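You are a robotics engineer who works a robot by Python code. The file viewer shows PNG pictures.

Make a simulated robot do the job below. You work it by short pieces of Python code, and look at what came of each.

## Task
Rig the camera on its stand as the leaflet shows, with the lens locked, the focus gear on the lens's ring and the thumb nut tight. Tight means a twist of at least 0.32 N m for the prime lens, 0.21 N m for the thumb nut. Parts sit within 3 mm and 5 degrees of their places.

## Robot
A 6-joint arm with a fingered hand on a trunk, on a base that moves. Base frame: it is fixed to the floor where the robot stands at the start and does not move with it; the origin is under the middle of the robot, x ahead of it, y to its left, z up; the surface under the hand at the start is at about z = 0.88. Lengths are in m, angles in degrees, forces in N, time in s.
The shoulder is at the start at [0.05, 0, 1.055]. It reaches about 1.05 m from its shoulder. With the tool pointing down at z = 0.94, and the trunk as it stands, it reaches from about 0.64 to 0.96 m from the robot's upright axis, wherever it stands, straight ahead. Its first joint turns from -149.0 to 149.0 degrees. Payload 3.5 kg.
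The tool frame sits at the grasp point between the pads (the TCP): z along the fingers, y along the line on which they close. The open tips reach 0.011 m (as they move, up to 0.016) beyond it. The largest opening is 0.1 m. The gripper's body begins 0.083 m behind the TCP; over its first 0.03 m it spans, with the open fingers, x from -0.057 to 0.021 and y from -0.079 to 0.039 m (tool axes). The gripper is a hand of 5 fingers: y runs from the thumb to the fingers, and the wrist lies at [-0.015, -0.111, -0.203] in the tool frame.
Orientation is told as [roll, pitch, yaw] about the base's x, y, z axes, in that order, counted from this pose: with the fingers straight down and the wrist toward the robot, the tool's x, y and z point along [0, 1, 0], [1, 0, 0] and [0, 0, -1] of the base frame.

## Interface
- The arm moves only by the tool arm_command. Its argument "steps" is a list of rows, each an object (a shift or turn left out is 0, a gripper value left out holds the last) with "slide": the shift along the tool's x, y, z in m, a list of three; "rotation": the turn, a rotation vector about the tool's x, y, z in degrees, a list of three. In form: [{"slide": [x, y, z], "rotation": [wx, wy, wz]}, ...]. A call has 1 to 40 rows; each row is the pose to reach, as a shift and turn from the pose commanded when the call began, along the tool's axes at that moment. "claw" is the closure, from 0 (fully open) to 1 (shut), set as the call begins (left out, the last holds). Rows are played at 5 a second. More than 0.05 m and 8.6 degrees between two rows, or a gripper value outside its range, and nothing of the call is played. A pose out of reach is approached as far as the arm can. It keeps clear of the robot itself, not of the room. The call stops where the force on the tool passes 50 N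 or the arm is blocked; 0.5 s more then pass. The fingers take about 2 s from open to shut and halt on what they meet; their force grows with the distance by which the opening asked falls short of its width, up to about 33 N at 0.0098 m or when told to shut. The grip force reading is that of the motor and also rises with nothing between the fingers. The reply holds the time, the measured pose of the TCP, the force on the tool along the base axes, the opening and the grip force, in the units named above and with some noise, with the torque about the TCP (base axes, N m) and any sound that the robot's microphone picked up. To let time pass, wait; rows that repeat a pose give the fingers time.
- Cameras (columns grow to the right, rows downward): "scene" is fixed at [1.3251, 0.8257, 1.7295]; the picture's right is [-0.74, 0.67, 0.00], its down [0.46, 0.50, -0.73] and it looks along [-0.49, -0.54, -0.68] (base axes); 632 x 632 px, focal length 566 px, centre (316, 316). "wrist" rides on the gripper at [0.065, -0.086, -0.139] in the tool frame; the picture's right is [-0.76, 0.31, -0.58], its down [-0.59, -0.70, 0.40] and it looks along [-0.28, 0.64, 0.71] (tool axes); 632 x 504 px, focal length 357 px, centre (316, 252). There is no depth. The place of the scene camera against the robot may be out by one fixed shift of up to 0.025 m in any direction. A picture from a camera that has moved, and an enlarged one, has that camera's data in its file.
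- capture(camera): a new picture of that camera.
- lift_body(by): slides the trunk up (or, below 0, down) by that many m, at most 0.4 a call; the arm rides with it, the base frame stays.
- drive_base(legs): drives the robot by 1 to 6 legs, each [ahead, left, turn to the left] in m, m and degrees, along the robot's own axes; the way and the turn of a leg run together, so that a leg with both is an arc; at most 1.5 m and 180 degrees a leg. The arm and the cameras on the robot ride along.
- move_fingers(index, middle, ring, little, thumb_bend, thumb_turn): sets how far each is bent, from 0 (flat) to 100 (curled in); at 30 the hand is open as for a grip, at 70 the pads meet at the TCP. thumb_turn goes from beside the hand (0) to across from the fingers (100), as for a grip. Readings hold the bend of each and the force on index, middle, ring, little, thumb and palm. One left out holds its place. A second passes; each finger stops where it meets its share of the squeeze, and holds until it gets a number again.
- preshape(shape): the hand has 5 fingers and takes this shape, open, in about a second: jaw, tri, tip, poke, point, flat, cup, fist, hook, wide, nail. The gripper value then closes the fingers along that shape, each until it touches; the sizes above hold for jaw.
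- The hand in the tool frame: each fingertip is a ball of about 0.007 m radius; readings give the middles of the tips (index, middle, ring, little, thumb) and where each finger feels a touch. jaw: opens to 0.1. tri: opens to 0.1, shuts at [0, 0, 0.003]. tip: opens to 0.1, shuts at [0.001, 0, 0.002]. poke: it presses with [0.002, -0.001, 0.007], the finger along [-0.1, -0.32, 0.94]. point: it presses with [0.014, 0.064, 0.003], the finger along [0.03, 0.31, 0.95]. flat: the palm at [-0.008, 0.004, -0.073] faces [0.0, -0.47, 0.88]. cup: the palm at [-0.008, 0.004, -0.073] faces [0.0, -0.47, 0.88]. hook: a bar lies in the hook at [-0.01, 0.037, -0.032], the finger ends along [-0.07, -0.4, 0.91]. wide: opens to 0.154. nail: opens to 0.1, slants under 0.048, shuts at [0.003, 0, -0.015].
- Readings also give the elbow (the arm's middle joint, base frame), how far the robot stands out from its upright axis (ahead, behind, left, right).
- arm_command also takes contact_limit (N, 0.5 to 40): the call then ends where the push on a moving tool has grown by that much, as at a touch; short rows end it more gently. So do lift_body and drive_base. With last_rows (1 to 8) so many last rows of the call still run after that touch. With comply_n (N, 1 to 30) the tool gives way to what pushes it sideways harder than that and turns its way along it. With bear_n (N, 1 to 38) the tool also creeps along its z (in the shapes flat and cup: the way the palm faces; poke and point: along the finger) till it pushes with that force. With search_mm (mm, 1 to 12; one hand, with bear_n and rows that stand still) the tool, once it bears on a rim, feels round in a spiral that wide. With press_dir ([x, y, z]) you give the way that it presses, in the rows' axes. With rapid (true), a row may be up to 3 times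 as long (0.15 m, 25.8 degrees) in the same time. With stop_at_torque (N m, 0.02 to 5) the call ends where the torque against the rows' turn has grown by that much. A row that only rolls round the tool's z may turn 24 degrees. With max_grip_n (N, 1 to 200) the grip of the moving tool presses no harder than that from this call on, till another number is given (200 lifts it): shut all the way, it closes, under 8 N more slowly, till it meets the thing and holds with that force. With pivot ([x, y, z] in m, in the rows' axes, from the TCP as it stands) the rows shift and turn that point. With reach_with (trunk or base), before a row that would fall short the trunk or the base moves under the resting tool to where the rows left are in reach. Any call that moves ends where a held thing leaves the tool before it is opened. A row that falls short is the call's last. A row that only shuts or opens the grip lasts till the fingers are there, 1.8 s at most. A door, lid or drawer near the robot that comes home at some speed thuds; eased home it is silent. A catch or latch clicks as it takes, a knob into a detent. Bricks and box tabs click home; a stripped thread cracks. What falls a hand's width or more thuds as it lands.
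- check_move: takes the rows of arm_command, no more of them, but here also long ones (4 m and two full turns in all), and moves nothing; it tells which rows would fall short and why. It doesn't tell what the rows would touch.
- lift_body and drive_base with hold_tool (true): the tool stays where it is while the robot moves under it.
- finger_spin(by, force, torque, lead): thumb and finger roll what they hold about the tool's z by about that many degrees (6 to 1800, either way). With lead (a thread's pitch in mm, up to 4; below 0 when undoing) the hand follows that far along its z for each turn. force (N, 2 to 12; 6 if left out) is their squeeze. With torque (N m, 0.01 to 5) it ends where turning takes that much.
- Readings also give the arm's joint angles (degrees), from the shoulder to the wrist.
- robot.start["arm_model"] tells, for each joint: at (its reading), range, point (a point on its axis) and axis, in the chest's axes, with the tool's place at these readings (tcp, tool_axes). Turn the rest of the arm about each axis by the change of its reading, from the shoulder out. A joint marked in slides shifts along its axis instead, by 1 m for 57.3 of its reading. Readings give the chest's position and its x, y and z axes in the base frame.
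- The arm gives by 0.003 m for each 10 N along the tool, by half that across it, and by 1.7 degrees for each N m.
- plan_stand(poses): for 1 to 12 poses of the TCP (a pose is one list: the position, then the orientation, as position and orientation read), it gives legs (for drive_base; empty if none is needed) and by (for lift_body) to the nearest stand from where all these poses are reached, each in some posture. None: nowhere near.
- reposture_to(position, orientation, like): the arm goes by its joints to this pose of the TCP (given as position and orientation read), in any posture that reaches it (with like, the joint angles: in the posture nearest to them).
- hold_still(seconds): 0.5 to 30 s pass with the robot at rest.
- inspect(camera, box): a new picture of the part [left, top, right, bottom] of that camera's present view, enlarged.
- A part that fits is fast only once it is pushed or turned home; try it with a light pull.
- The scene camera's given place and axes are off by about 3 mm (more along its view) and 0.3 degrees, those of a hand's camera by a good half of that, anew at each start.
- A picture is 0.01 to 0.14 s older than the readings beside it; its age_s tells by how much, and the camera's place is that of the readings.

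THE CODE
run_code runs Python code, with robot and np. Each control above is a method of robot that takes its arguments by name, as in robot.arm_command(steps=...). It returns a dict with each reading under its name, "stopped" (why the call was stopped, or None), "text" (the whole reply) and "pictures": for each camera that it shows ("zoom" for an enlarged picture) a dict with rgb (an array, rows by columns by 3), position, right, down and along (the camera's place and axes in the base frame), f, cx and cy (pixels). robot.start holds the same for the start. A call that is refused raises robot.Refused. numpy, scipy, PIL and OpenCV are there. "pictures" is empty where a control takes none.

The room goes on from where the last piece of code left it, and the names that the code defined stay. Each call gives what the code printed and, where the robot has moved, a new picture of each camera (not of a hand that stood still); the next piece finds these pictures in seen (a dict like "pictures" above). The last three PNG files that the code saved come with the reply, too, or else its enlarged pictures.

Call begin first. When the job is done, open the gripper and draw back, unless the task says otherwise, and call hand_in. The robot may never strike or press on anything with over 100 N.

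Request:
begin()

```text
The code runs in /workdir/runs/start0.
t: 0.0
position: [0.6102, 0.1089, 1.2409]
orientation: [-0.1, 0.0, 0.0]
contact_force: [0.0, 0.1, -0.1]
torque: [0.0, -0.02, 0.0]
gripper_width: 0.0999
finger_force: 0.1
shape: jaw
bend: [30.0, 30.0, 30.0, 30.0, 30.0, 98.0]
finger forces: [0.1, 0.0, 0.0, 0.0, 0.0, 0.1]
fingertips: [[0.006, 0.0544, -0.0004], [-0.011, 0.0575, 0.0039], [-0.028, 0.0572, -0.0002], [-0.0427, 0.0536, -0.0212], [0.0004, -0.0584, 0.0029]]
joint angles: [-11.7, 130.4, 0.0, 6.9, -7.0, -94.0, 8.9]
elbow: [0.4205, 0.0761, 1.3791]
trunk travel left (down, up): [-0.55, 0.16]
robot x, y, heading: [-0.002, 0.0012, 0.0]
stands out: [0.681, 0.31, 0.31, 0.31]
chest position: [-0.0008, 0.0014, 1.0545]
chest axes: [[1.0, 0.0, -0.0005], [0.0, 1.0, -0.0009], [0.0005, 0.0009, 1.0]]
at 0 s; pictures: scene, wrist
```

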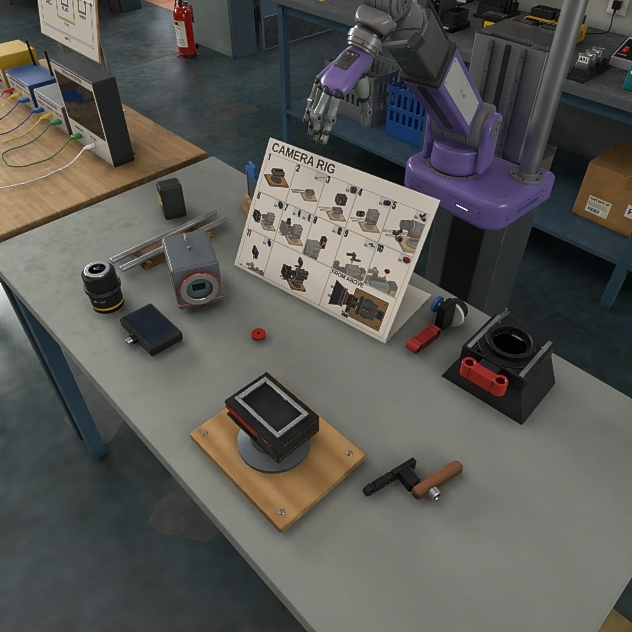

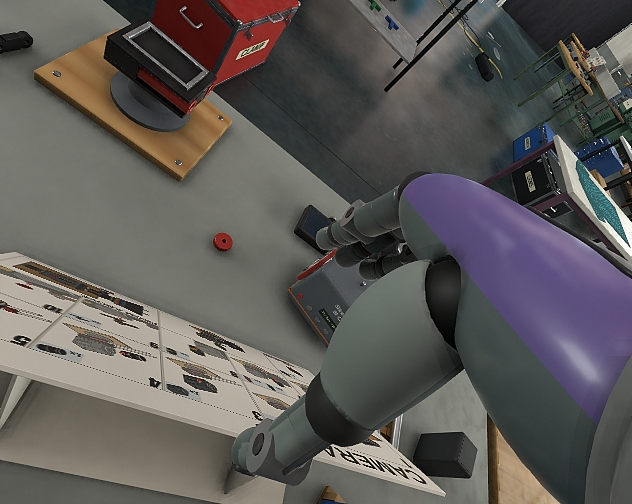

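```python
from PIL import Image
print(robot.start.keys())
print(robot.start['arm_model'])
def save(p,name,s=1):
    im=Image.fromarray(p['rgb'].astype(np.uint8))
    if s!=1: im=im.resize((int(im.width*s),int(im.height*s)),Image.LANCZOS)
    im.save(name)
r=robot.inspect(camera='scene',box=[230,130,445,345])
print(r['text'])
z=r['pictures']['zoom']; print({k:v for k,v in z.items() if k!='rgb'}, z['rgb'].shape)
save(z,'leaf.png',2)
```

```text
dict_keys(['stopped', 'text', 't', 'position', 'orientation', 'contact_force', 'torque', 'gripper_width', 'finger_force', 'shape', 'bend', 'finger forces', 'fingertips', 'joint angles', 'elbow', 'trunk travel left (down, up)', 'robot x, y, heading', 'stands out', 'chest position', 'chest axes', 'pictures', 'arm_model'])
{'at': [-11.72, 130.44, 0.0, 6.95, -7.03, -93.99, 8.91], 'range': [[-147.0, 147.0], [38.0, 138.0], [0.0, 0.0], [0.0, 19.0], [-164.0, 164.0], [-115.0, 115.0], [-172.0, 172.0]], 'point': [[0.0495, -0.0008, -0.1297], [0.0494, -0.0009, 0.0003], [0.3176, 0.0545, 0.234], [0.4228, 0.0762, 0.3257], [0.4228, 0.0762, 0.3257], [0.4973, 0.0916, 0.3906], [0.5365, 0.0917, 0.3387]], 'axis': [[0.0005, 0.0009, -1.0], [0.2031, -0.9792, -0.0008], [0.0, 0.0, 0.0], [0.7449, 0.154, 0.6491], [0.7449, 0.154, 0.6491], [0.1237, -0.988, 0.0924], [0.6022, 0.0008, -0.7984]], 'slides': [False, False, False, True, False, False, False], 'tcp': [0.6086, 0.1068, 0.1878], 'tool_axes': [[-0.0001, 1.0, 0.0009], [1.0, 0.0001, 0.0004], [0.0004, 0.0009, -1.0]]}
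2.94 times; it has an f, cx and cy of its own
{'position': array([1.3251, 0.8257, 1.7295]), 'right': array([-0.7394,  0.6732,  0.    ]), 'down': array([ 0.4589,  0.5041, -0.7316]), 'along': array([-0.4925, -0.541 , -0.6817]), 'f': 1662.5, 'cx': 252.8, 'cy': 546.8, 'age_s': 0.068} (632, 632, 3)
at 0 s; pictures: leaf.png
```

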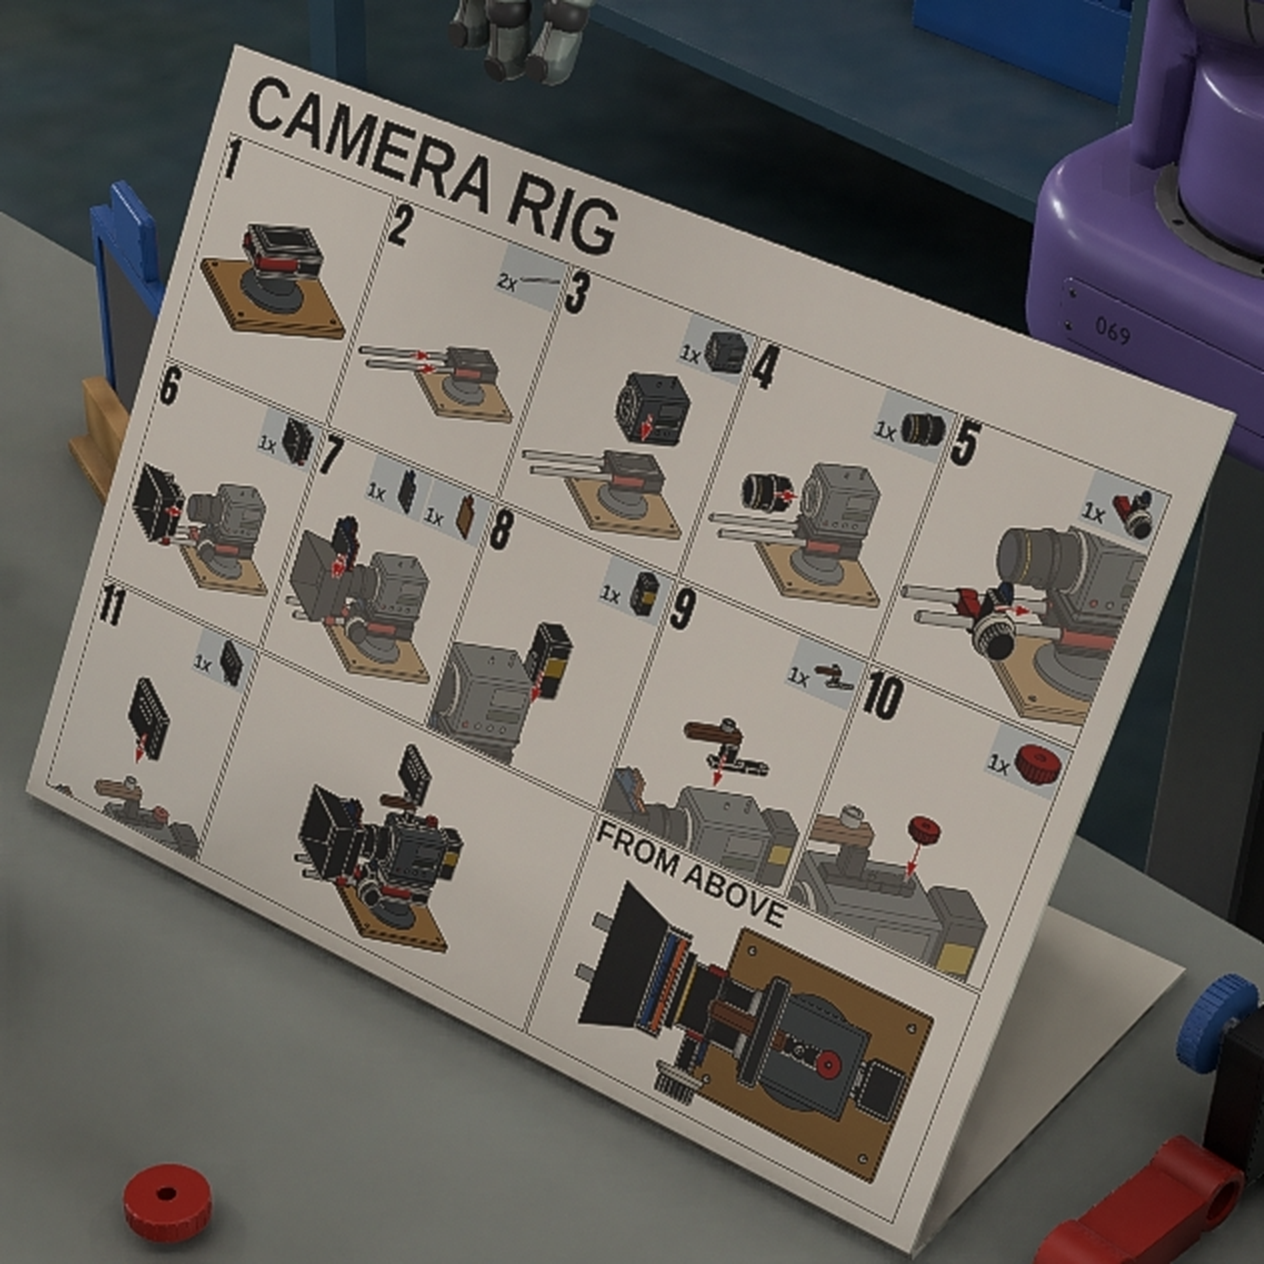

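```python
def zoom(cam,box,name,s=1):
    r=robot.inspect(camera=cam,box=box); z=r['pictures']['zoom']; save(z,name,s); return z
a=zoom('scene',[245,150,335,240],'a.png',2)
b=zoom('scene',[335,180,435,280],'b.png',2)
c=zoom('scene',[232,195,332,295],'c.png',2)
```

```text
at 0 s; pictures: a.png, b.png, c.png
```

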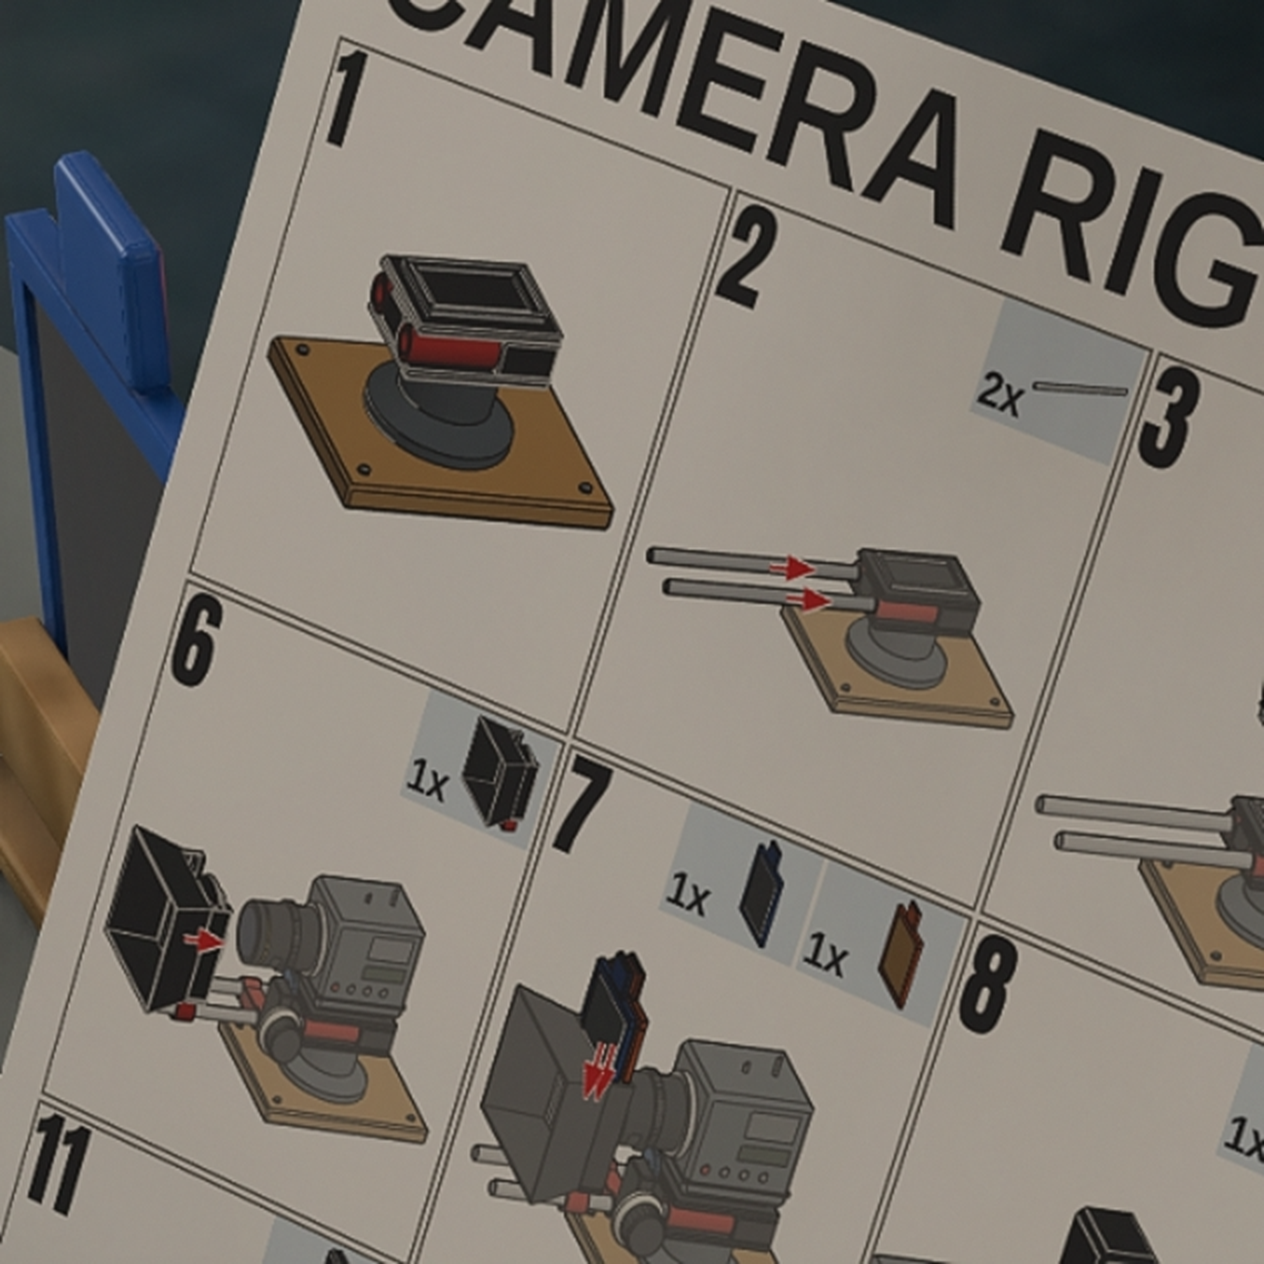

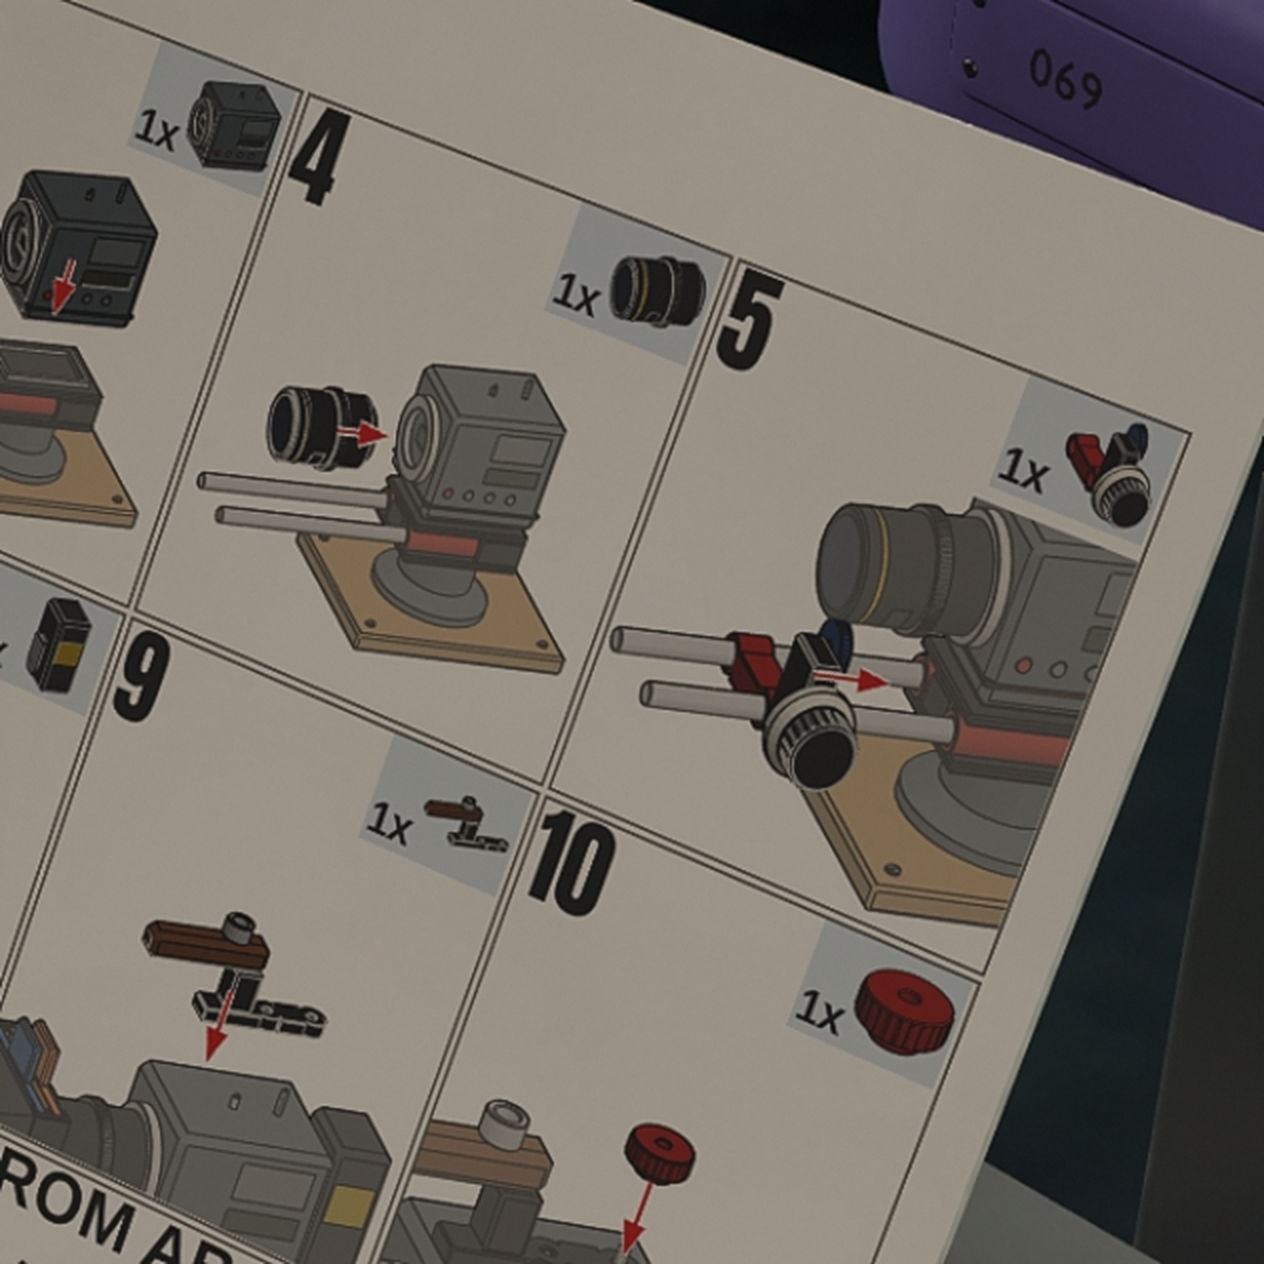

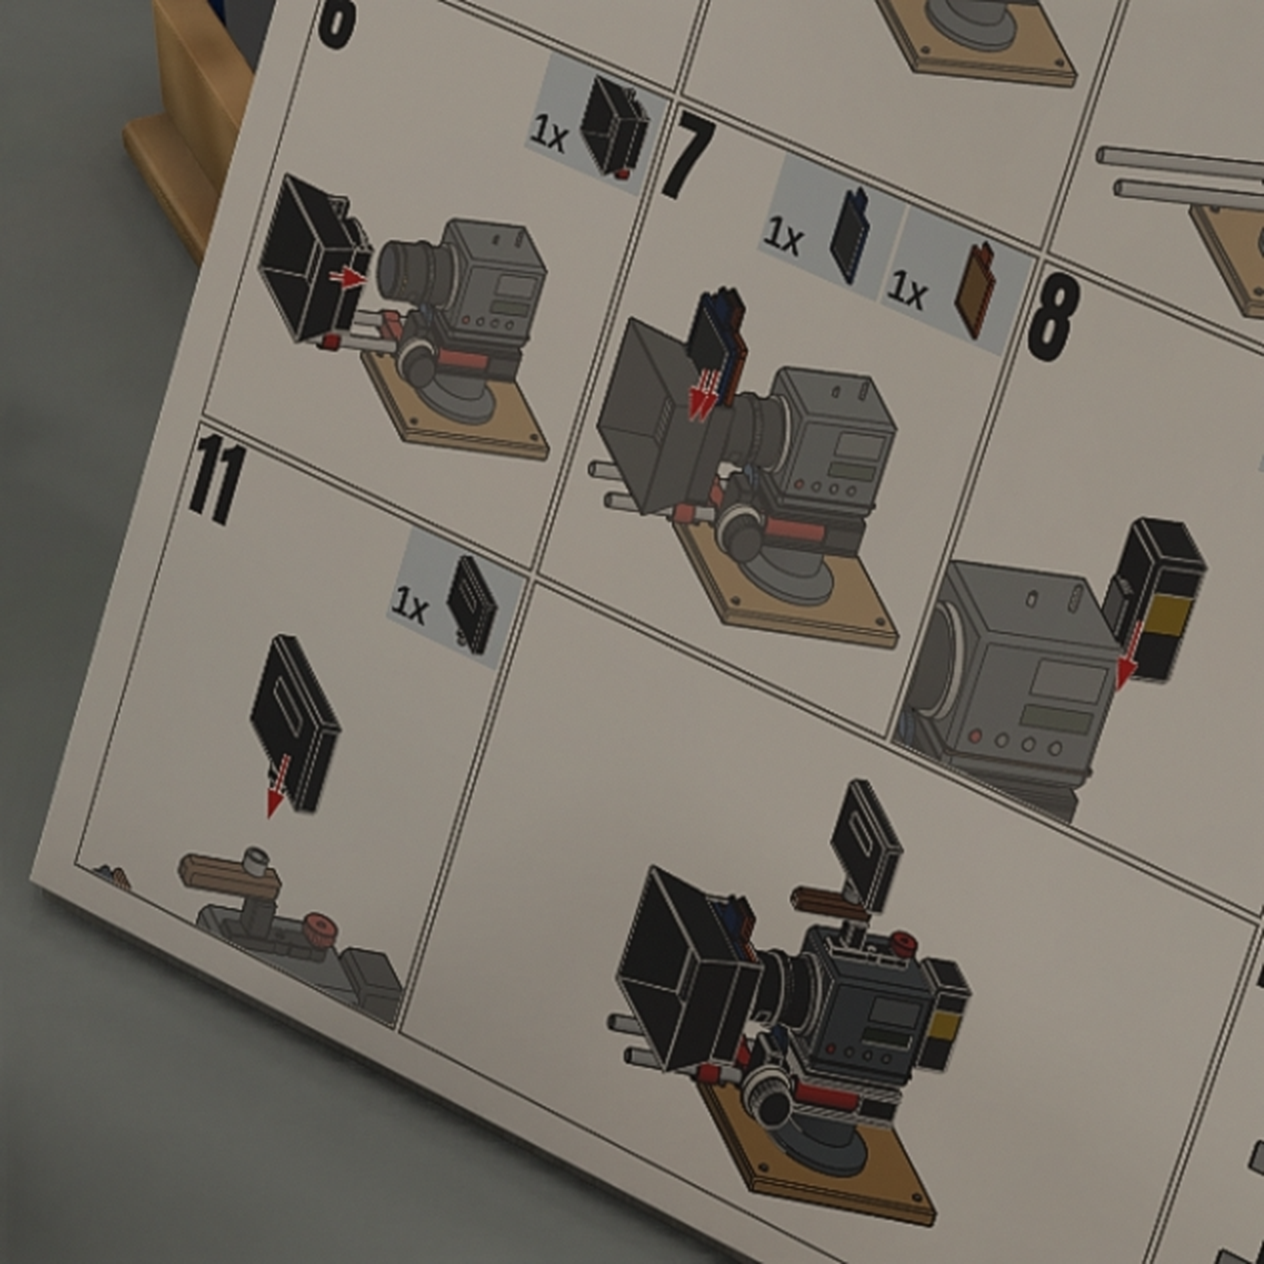

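```python
a=zoom('scene',[315,240,415,340],'a.png',2)
b=zoom('scene',[255,230,335,310],'b.png',2)
c=zoom('scene',[70,160,250,340],'c.png',2)
```

```text
at 0 s; pictures: a.png, b.png, c.png
```

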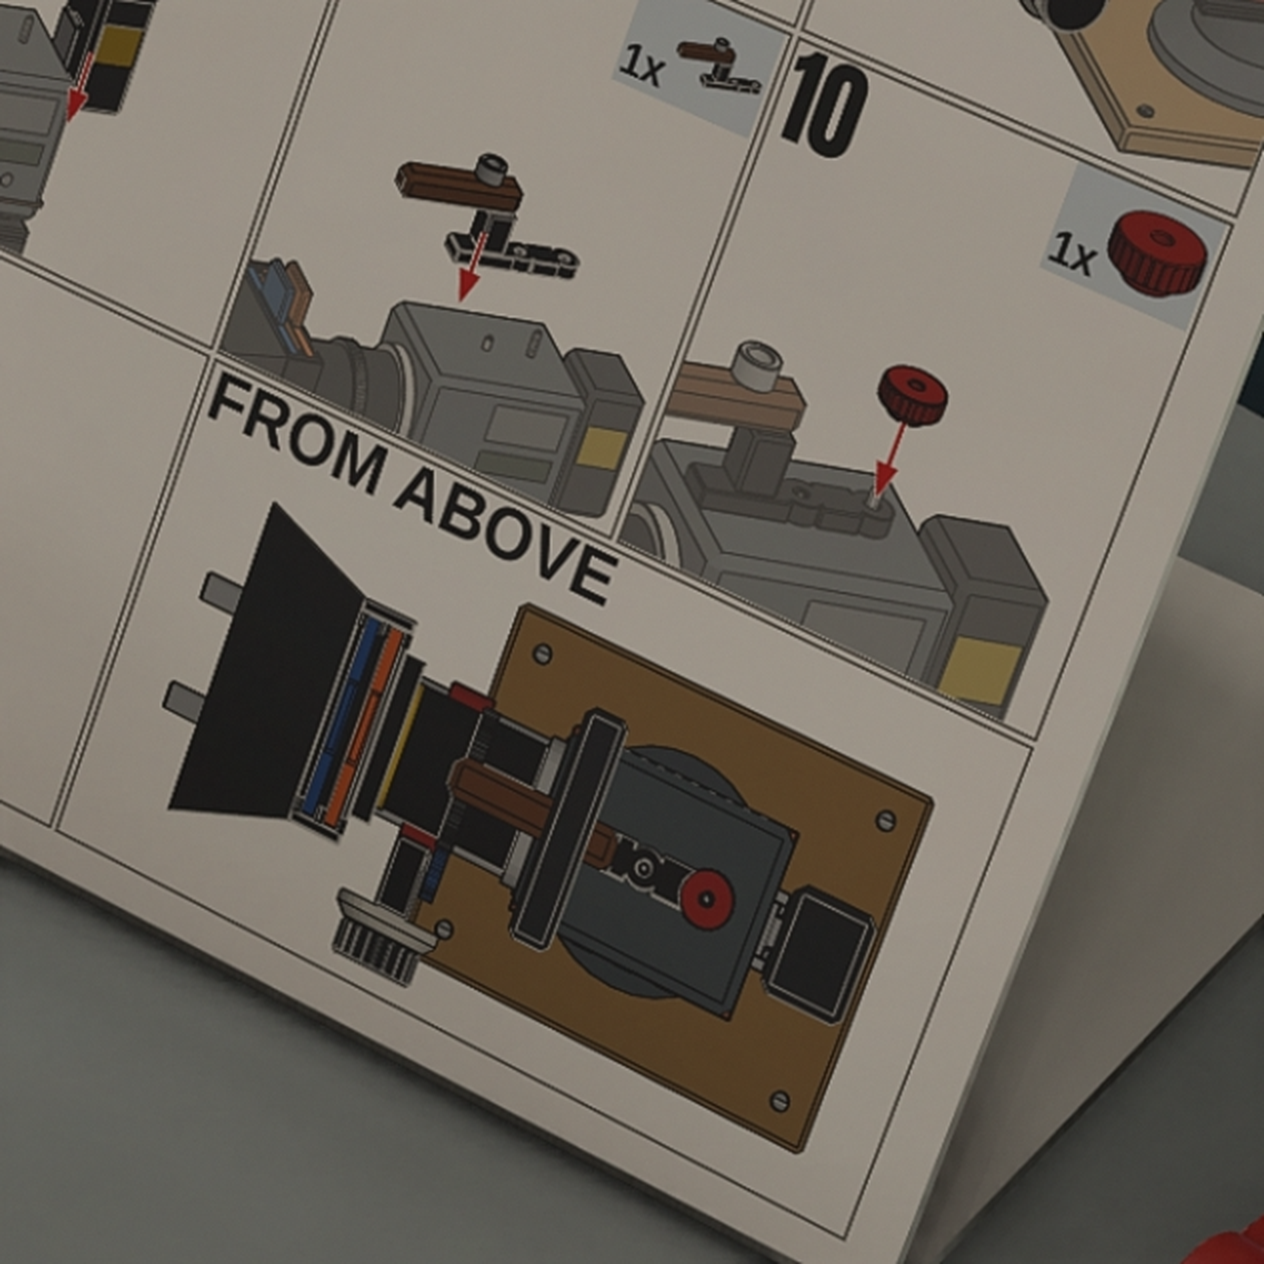

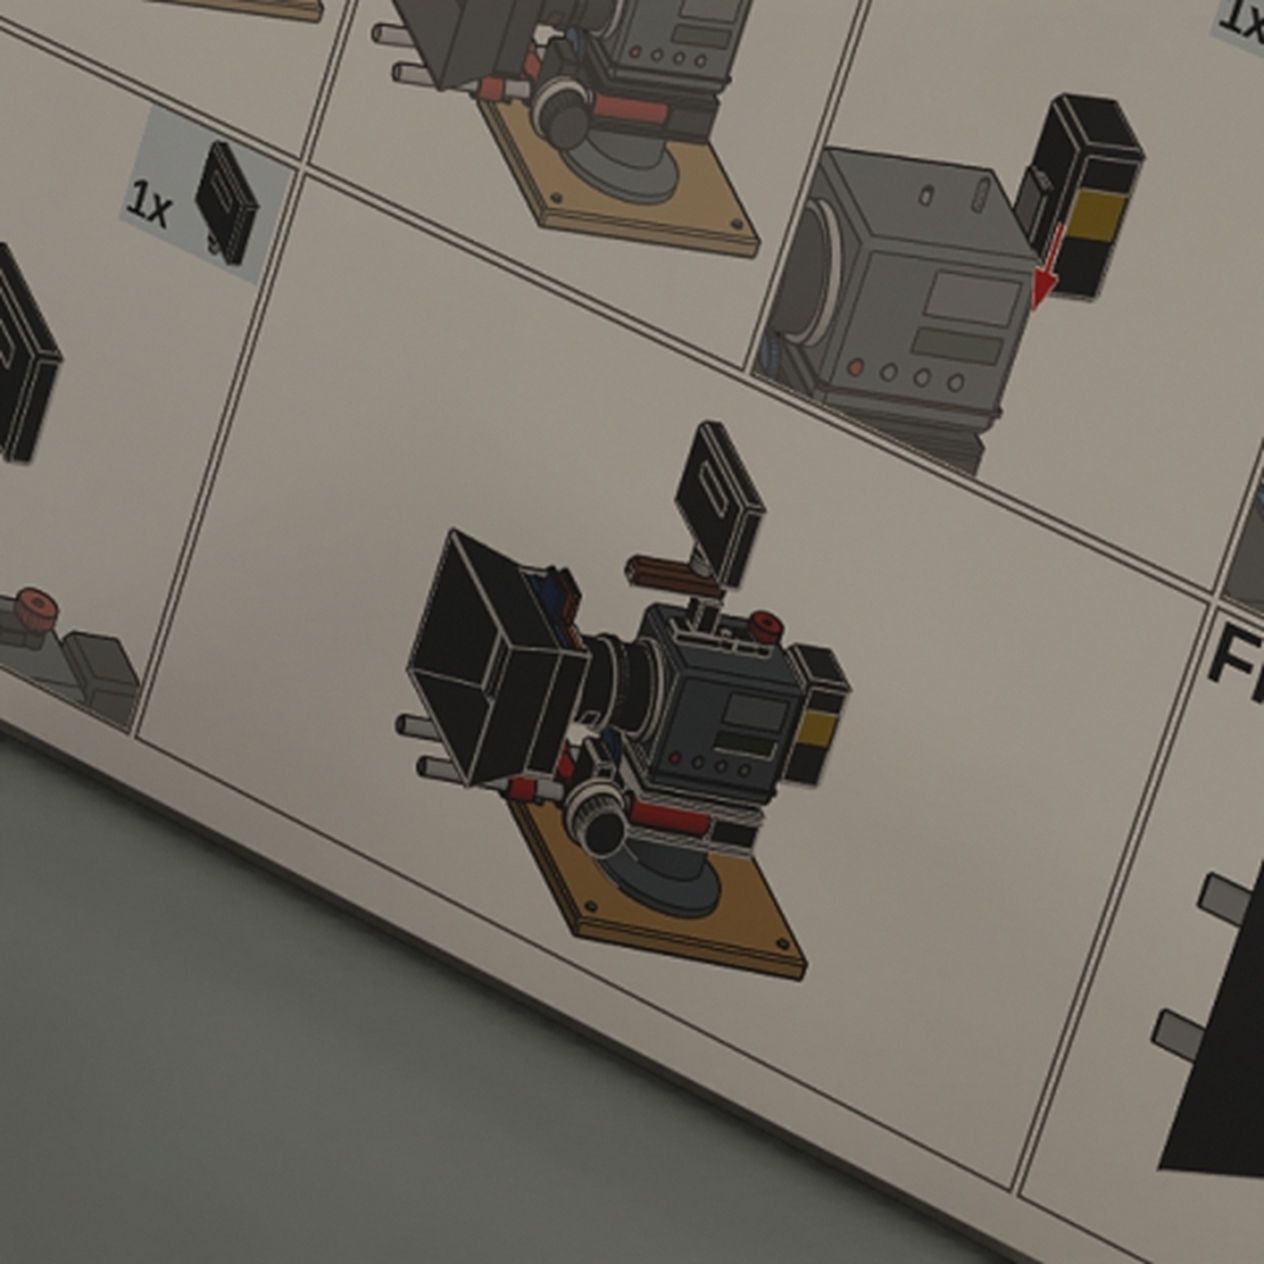

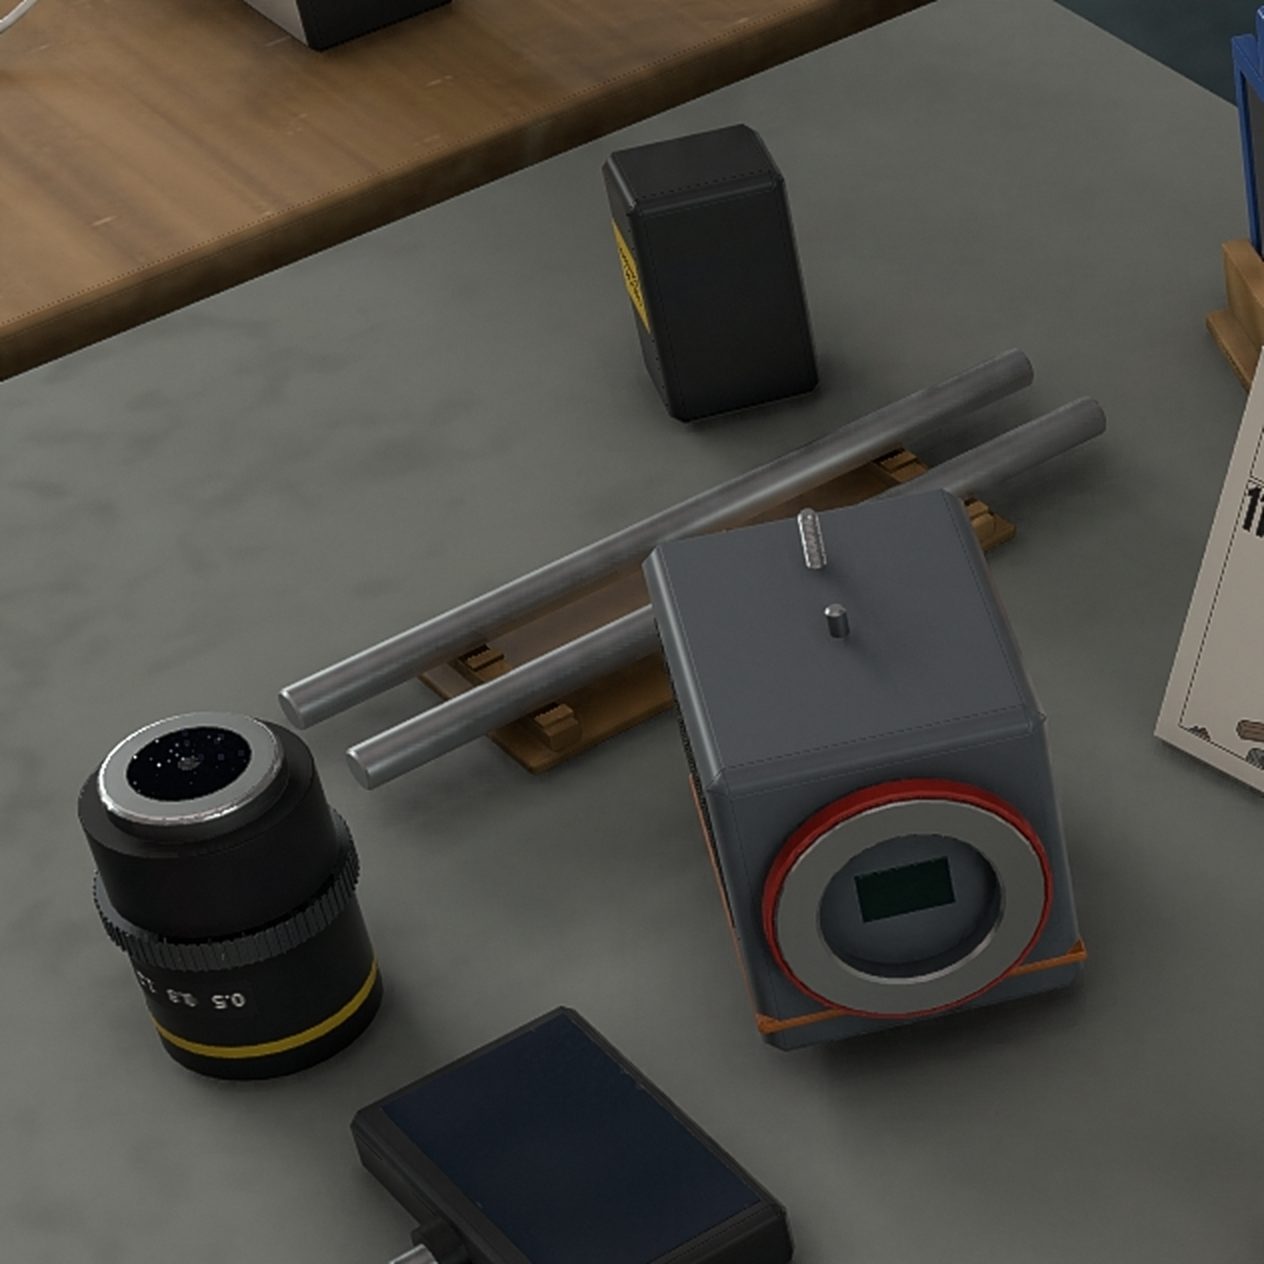

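```python
a=zoom('scene',[185,355,370,540],'a.png',1.5)
b=zoom('scene',[395,275,565,445],'b.png',1.5)
c=zoom('scene',[355,425,475,545],'c.png',1.2)
```

```text
at 0 s; pictures: a.png, b.png, c.png
```

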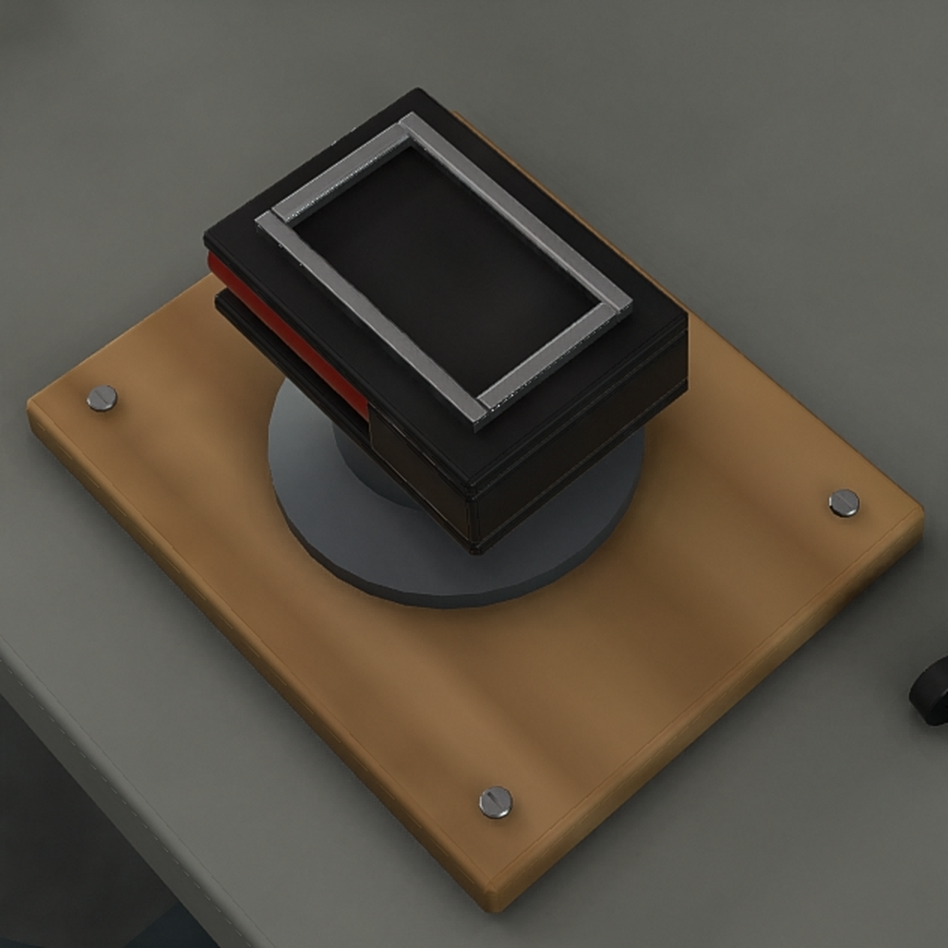

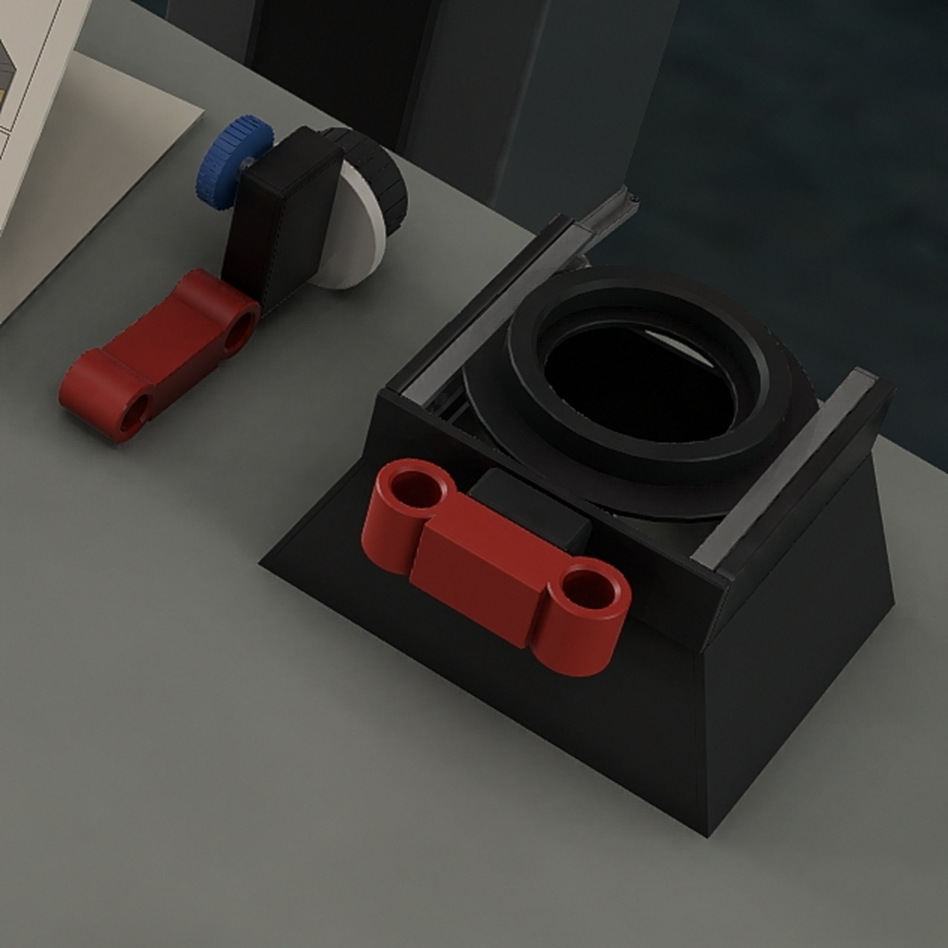

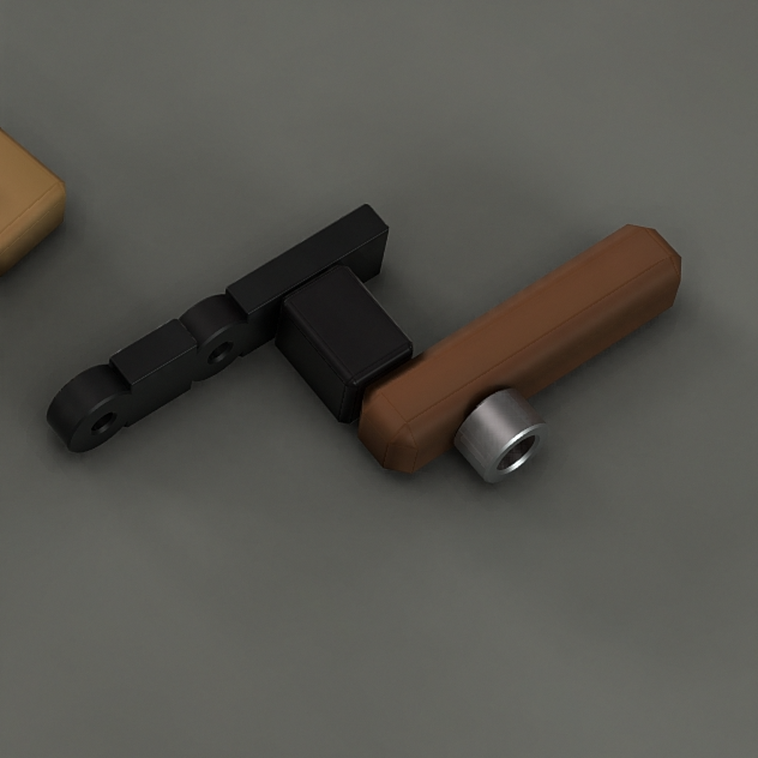

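```python
lib = r'''
import numpy as np, cv2, time
from PIL import Image, ImageDraw
from scipy.spatial.transform import Rotation as Rot
from scipy.optimize import least_squares
np.set_printoptions(precision=4, suppress=True, linewidth=150)
A=lambda *x: np.array(x[0] if len(x)==1 else x,float)
R0=np.array([[0,1,0],[1,0,0],[0,0,-1.]]).T
def o2R(o): return Rot.from_euler('xyz',o,degrees=True).as_matrix()@R0
def R2o(R): return Rot.from_matrix(R@R0.T).as_euler('xyz',degrees=True)
def rv(v): return Rot.from_rotvec(np.radians(np.array(v,float))).as_matrix()
def Rx(a): return rv([a,0,0])
def Ry(a): return rv([0,a,0])
def Rz(a): return rv([0,0,a])
def tov(R): return np.degrees(Rot.from_matrix(R).as_rotvec())
def unit(v): v=np.array(v,float); return v/np.linalg.norm(v)
def Ryz(y,z):
    z=unit(z); y=np.array(y,float); y=unit(y-z*(y@z)); return np.array([np.cross(y,z),y,z]).T
def save(p,name,s=1):
    im=Image.fromarray((p['rgb'] if isinstance(p,dict) else p).astype(np.uint8))
    if s!=1: im=im.resize((int(im.width*s),int(im.height*s)),Image.LANCZOS)
    im.save(name)
def ray(c,u,v,s=1):
    u=u/s; v=v/s
    return unit(A(c['along'])+A(c['right'])*(u-c['cx'])/c['f']+A(c['down'])*(v-c['cy'])/c['f'])
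def onz(c,u,v,z,s=1):
    d=ray(c,u,v,s); p=A(c['position']); return p+d*(z-p[2])/d[2]
def onplane(c,u,v,p0,n,s=1):
    d=ray(c,u,v,s); p=A(c['position']); n=A(n); return p+d*((A(p0)-p)@n)/(d@n)
def proj(c,P,s=1):
    d=np.array(P,float)-A(c['position'])
    w=d@A(c['along'])
    return np.stack([c['cx']+c['f']*(d@A(c['right']))/w, c['cy']+c['f']*(d@A(c['down']))/w],-1)*s
def tri(obs):
    M=np.zeros((3,3)); b=np.zeros(3); L=[]
    for o in obs:
        c=o[0]; d=ray(*o); p=A(c['position']); Q=np.eye(3)-np.outer(d,d); M+=Q; b+=Q@p; L.append((Q,p))
    X=np.linalg.solve(M,b)
    return X,[round(float(np.linalg.norm(Q@(X-p)))*1000,2) for Q,p in L]
'''
open('lib0.py','w').write(lib); exec(lib)
S0=robot.start['pictures']['scene']; W0=robot.start['pictures']['wrist']
print({k:v for k,v in W0.items() if k!='rgb'})
for n,(u,v,z) in dict(nut=(258,334,.888),b1=(190,437,.895),b2=(282,528,.895),b3=(365,455,.895),lens=(106,300,.88),mon=(152,325,.895),cam=(200,300,.88),rodA=(113,262,.91),rodB=(215,212,.91),batt=(175,215,.88),ff=(422,340,.89),ffk=(455,315,.91),mb1=(442,376,.88),mb2=(522,425,.88),mb3=(555,383,.88),h1=(368,490,.89),h2=(460,467,.89),lf1=(235,265,.88),lf2=(385,342,.88),lf3=(432,295,.88),t1=(212,156,.88),t2=(0,275,.88),t3=(305,631,.88),t4=(631,400,.88),t5=(0,242,.88),t6=(631,580,.88),filt=(250,205,.88)).items():
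    print(n,onz(S0,u,v,z))
print(tri([(S0,258,333),(W0,223,241)]))
print(tri([(S0,281.5,511.5),(W0,57,73)]),tri([(S0,205,433),(W0,220,118)]),tri([(S0,350,453),(W0,57,73)]))
```

```text
{'position': array([0.5241, 0.1752, 1.3797]), 'right': array([ 0.3061, -0.757 ,  0.5774]), 'down': array([-0.7037, -0.5883, -0.3983]), 'along': array([ 0.6412, -0.2844, -0.7128]), 'f': 356.9, 'cx': 316.0, 'cy': 252.0, 'age_s': 0.039}
nut [0.8452 0.1167 0.888 ]
b1 [1.0965 0.2452 0.895 ]
b2 [1.0841 0.483  0.895 ]
b3 [0.8952 0.4782 0.895 ]
lens [ 1.0283 -0.2091  0.88  ]
mon [ 0.9992 -0.0507  0.895 ]
cam [ 0.8704 -0.0653  0.88  ]
rodA [ 0.9622 -0.287   0.91  ]
rodB [ 0.6589 -0.3034  0.91  ]
batt [ 0.7237 -0.4058  0.88  ]
ff [0.6047 0.3623 0.89  ]
ffk [0.5121 0.3723 0.91  ]
mb1 [0.6443 0.4481 0.88  ]
mb2 [0.6298 0.6206 0.88  ]
mb3 [0.4953 0.6081 0.88  ]
h1 [0.9369 0.5257 0.89  ]
h2 [0.7907 0.6007 0.89  ]
lf1 [ 0.7346 -0.1164  0.88  ]
lf2 [0.6582 0.3083 0.88  ]
lf3 [0.467  0.2785 0.88  ]
t1 [ 0.4548 -0.619   0.88  ]
t2 [ 1.1729 -0.463   0.88  ]
t3 [1.1515 0.6125 0.88  ]
t4 [0.4264 0.7277 0.88  ]
t5 [ 1.123  -0.5995  0.88  ]
t6 [0.7521 0.8832 0.88  ]
filt [ 0.5417 -0.3085  0.88  ]
(array([0.8522, 0.1334, 0.9053]), [4.03, 4.03])
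(array([1.0162, 0.4722, 0.8309]), [49.21, 49.21]) (array([1.0733, 0.2654, 0.9032]), [3.75, 3.75]) (array([0.9168, 0.4614, 0.9047]), [1.08, 1.08])
at 0 s; pictures: none, as the robot has not moved
```

```python
for i in range(4):
    r=robot.hold_still(seconds=0.5)
    print(r['position'],r['orientation'],r['contact_force'],r['torque'],r['joint angles'],r['robot x, y, heading'],r['chest position'])
print(r['text'])
for i in range(3):
    c=robot.capture(camera='wrist'); p=c['pictures']['wrist']; print({k:v for k,v in p.items() if k!='rgb'})
print(c.keys())
a=zoom('scene',[290,0,600,310],'a.png',1.5)
print(robot.check_move(steps=[{'slide':[0,0.3,0]}]))
```

```text
[0.6101, 0.1092, 1.2411] [-0.1, 0.1, 0.0] [0.0, 0.3, 0.7] [-0.01, -0.01, 0.02] [-11.8, 130.4, 0.0, 7.0, -7.1, -94.1, 8.9] [-0.002, 0.0012, 0.0] [-0.0008, 0.0014, 1.0545]
[0.6101, 0.1092, 1.2411] [-0.1, 0.1, 0.0] [0.1, -0.3, -0.5] [0.0, -0.02, 0.01] [-11.8, 130.4, 0.0, 7.0, -7.1, -94.0, 8.9] [-0.002, 0.0012, 0.0] [-0.0008, 0.0014, 1.0545]
[0.6101, 0.1092, 1.2411] [-0.1, 0.1, 0.0] [-0.4, -0.1, -0.1] [-0.03, 0.02, 0.01] [-11.8, 130.4, 0.0, 7.0, -7.1, -94.0, 8.9] [-0.002, 0.0012, 0.0] [-0.0008, 0.0014, 1.0545]
[0.6101, 0.1092, 1.2411] [-0.1, 0.1, 0.0] [0.3, -0.4, -0.6] [0.0, -0.02, -0.01] [-11.8, 130.4, 0.0, 7.0, -7.1, -94.0, 8.9] [-0.002, 0.0012, 0.0] [-0.0008, 0.0014, 1.0545]
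t: 2.0
position: [0.6101, 0.1092, 1.2411]
orientation: [-0.1, 0.1, 0.0]
contact_force: [0.3, -0.4, -0.6]
mean force: [-0.55, -0.35, -0.18]
torque: [0.0, -0.02, -0.01]
gripper_width: 0.0999
finger_force: 0.0
shape: jaw
bend: [30.0, 30.0, 30.0, 30.0, 30.0, 98.0]
finger forces: [0.0, 0.0, 0.0, 0.0, 0.0, 0.0]
fingertips: [[0.006, 0.0544, -0.0004], [-0.011, 0.0575, 0.0039], [-0.028, 0.0572, -0.0002], [-0.0427, 0.0536, -0.0212], [0.0004, -0.0584, 0.0029]]
joint angles: [-11.8, 130.4, 0.0, 7.0, -7.1, -94.0, 8.9]
elbow: [0.4235, 0.079, 1.3799]
trunk travel left (down, up): [-0.55, 0.16]
robot x, y, heading: [-0.002, 0.0012, 0.0]
stands out: [0.681, 0.31, 0.31, 0.31]
chest position: [-0.0008, 0.0014, 1.0545]
chest axes: [[1.0, 0.0, -0.0005], [0.0, 1.0, -0.0009], [0.0005, 0.0009, 1.0]]
{'position': array([0.5242, 0.1757, 1.3799]), 'right': array([ 0.3064, -0.7565,  0.5779]), 'down': array([-0.7039, -0.5887, -0.3974]), 'along': array([ 0.6408, -0.285 , -0.7129]), 'f': 356.9, 'cx': 316.0, 'cy': 252.0, 'age_s': 0.018}
{'position': array([0.5242, 0.1757, 1.3799]), 'right': array([ 0.3064, -0.7565,  0.5779]), 'down': array([-0.7039, -0.5887, -0.3974]), 'along': array([ 0.6408, -0.285 , -0.7129]), 'f': 356.9, 'cx': 316.0, 'cy': 252.0, 'age_s': 0.018}
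{'position': array([0.5242, 0.1757, 1.3799]), 'right': array([ 0.3064, -0.7565,  0.5779]), 'down': array([-0.7039, -0.5887, -0.3974]), 'along': array([ 0.6408, -0.285 , -0.7129]), 'f': 356.9, 'cx': 316.0, 'cy': 252.0, 'age_s': 0.018}
dict_keys(['stopped', 'text', 'taken', 'pictures'])
{'stopped': None, 'text': 'would fall short: row 1 (row 1: joint 3 at its end (1 is at the shoulder); short by 0.036 m and 0.0 degrees; the last pose is in reach with the trunk moved by 0.1 m; with reach_with the robot looks for a place from which the rows are in reach)\nfingertips at the last pose, as now bent (base frame): [[0.964, 0.114, 1.242], [0.966, 0.097, 1.238], [0.966, 0.08, 1.242], [0.962, 0.065, 1.263], [0.851, 0.108, 1.239]]', 'would fall short': 'row 1 (row 1: joint 3 at its end (1 is at the shoulder); short by 0.036 m and 0.0 degrees; the last pose is in reach with the trunk moved by 0.1 m; with reach_with the robot looks for a place from which the rows are in reach)', 'fingertips at the last pose, as now bent (base frame)': [[0.964, 0.114, 1.242], [0.966, 0.097, 1.238], [0.966, 0.08, 1.242], [0.962, 0.065, 1.263], [0.851, 0.108, 1.239]], 'pictures': {}}
at 2 s; pictures: scene, wrist, a.png
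```

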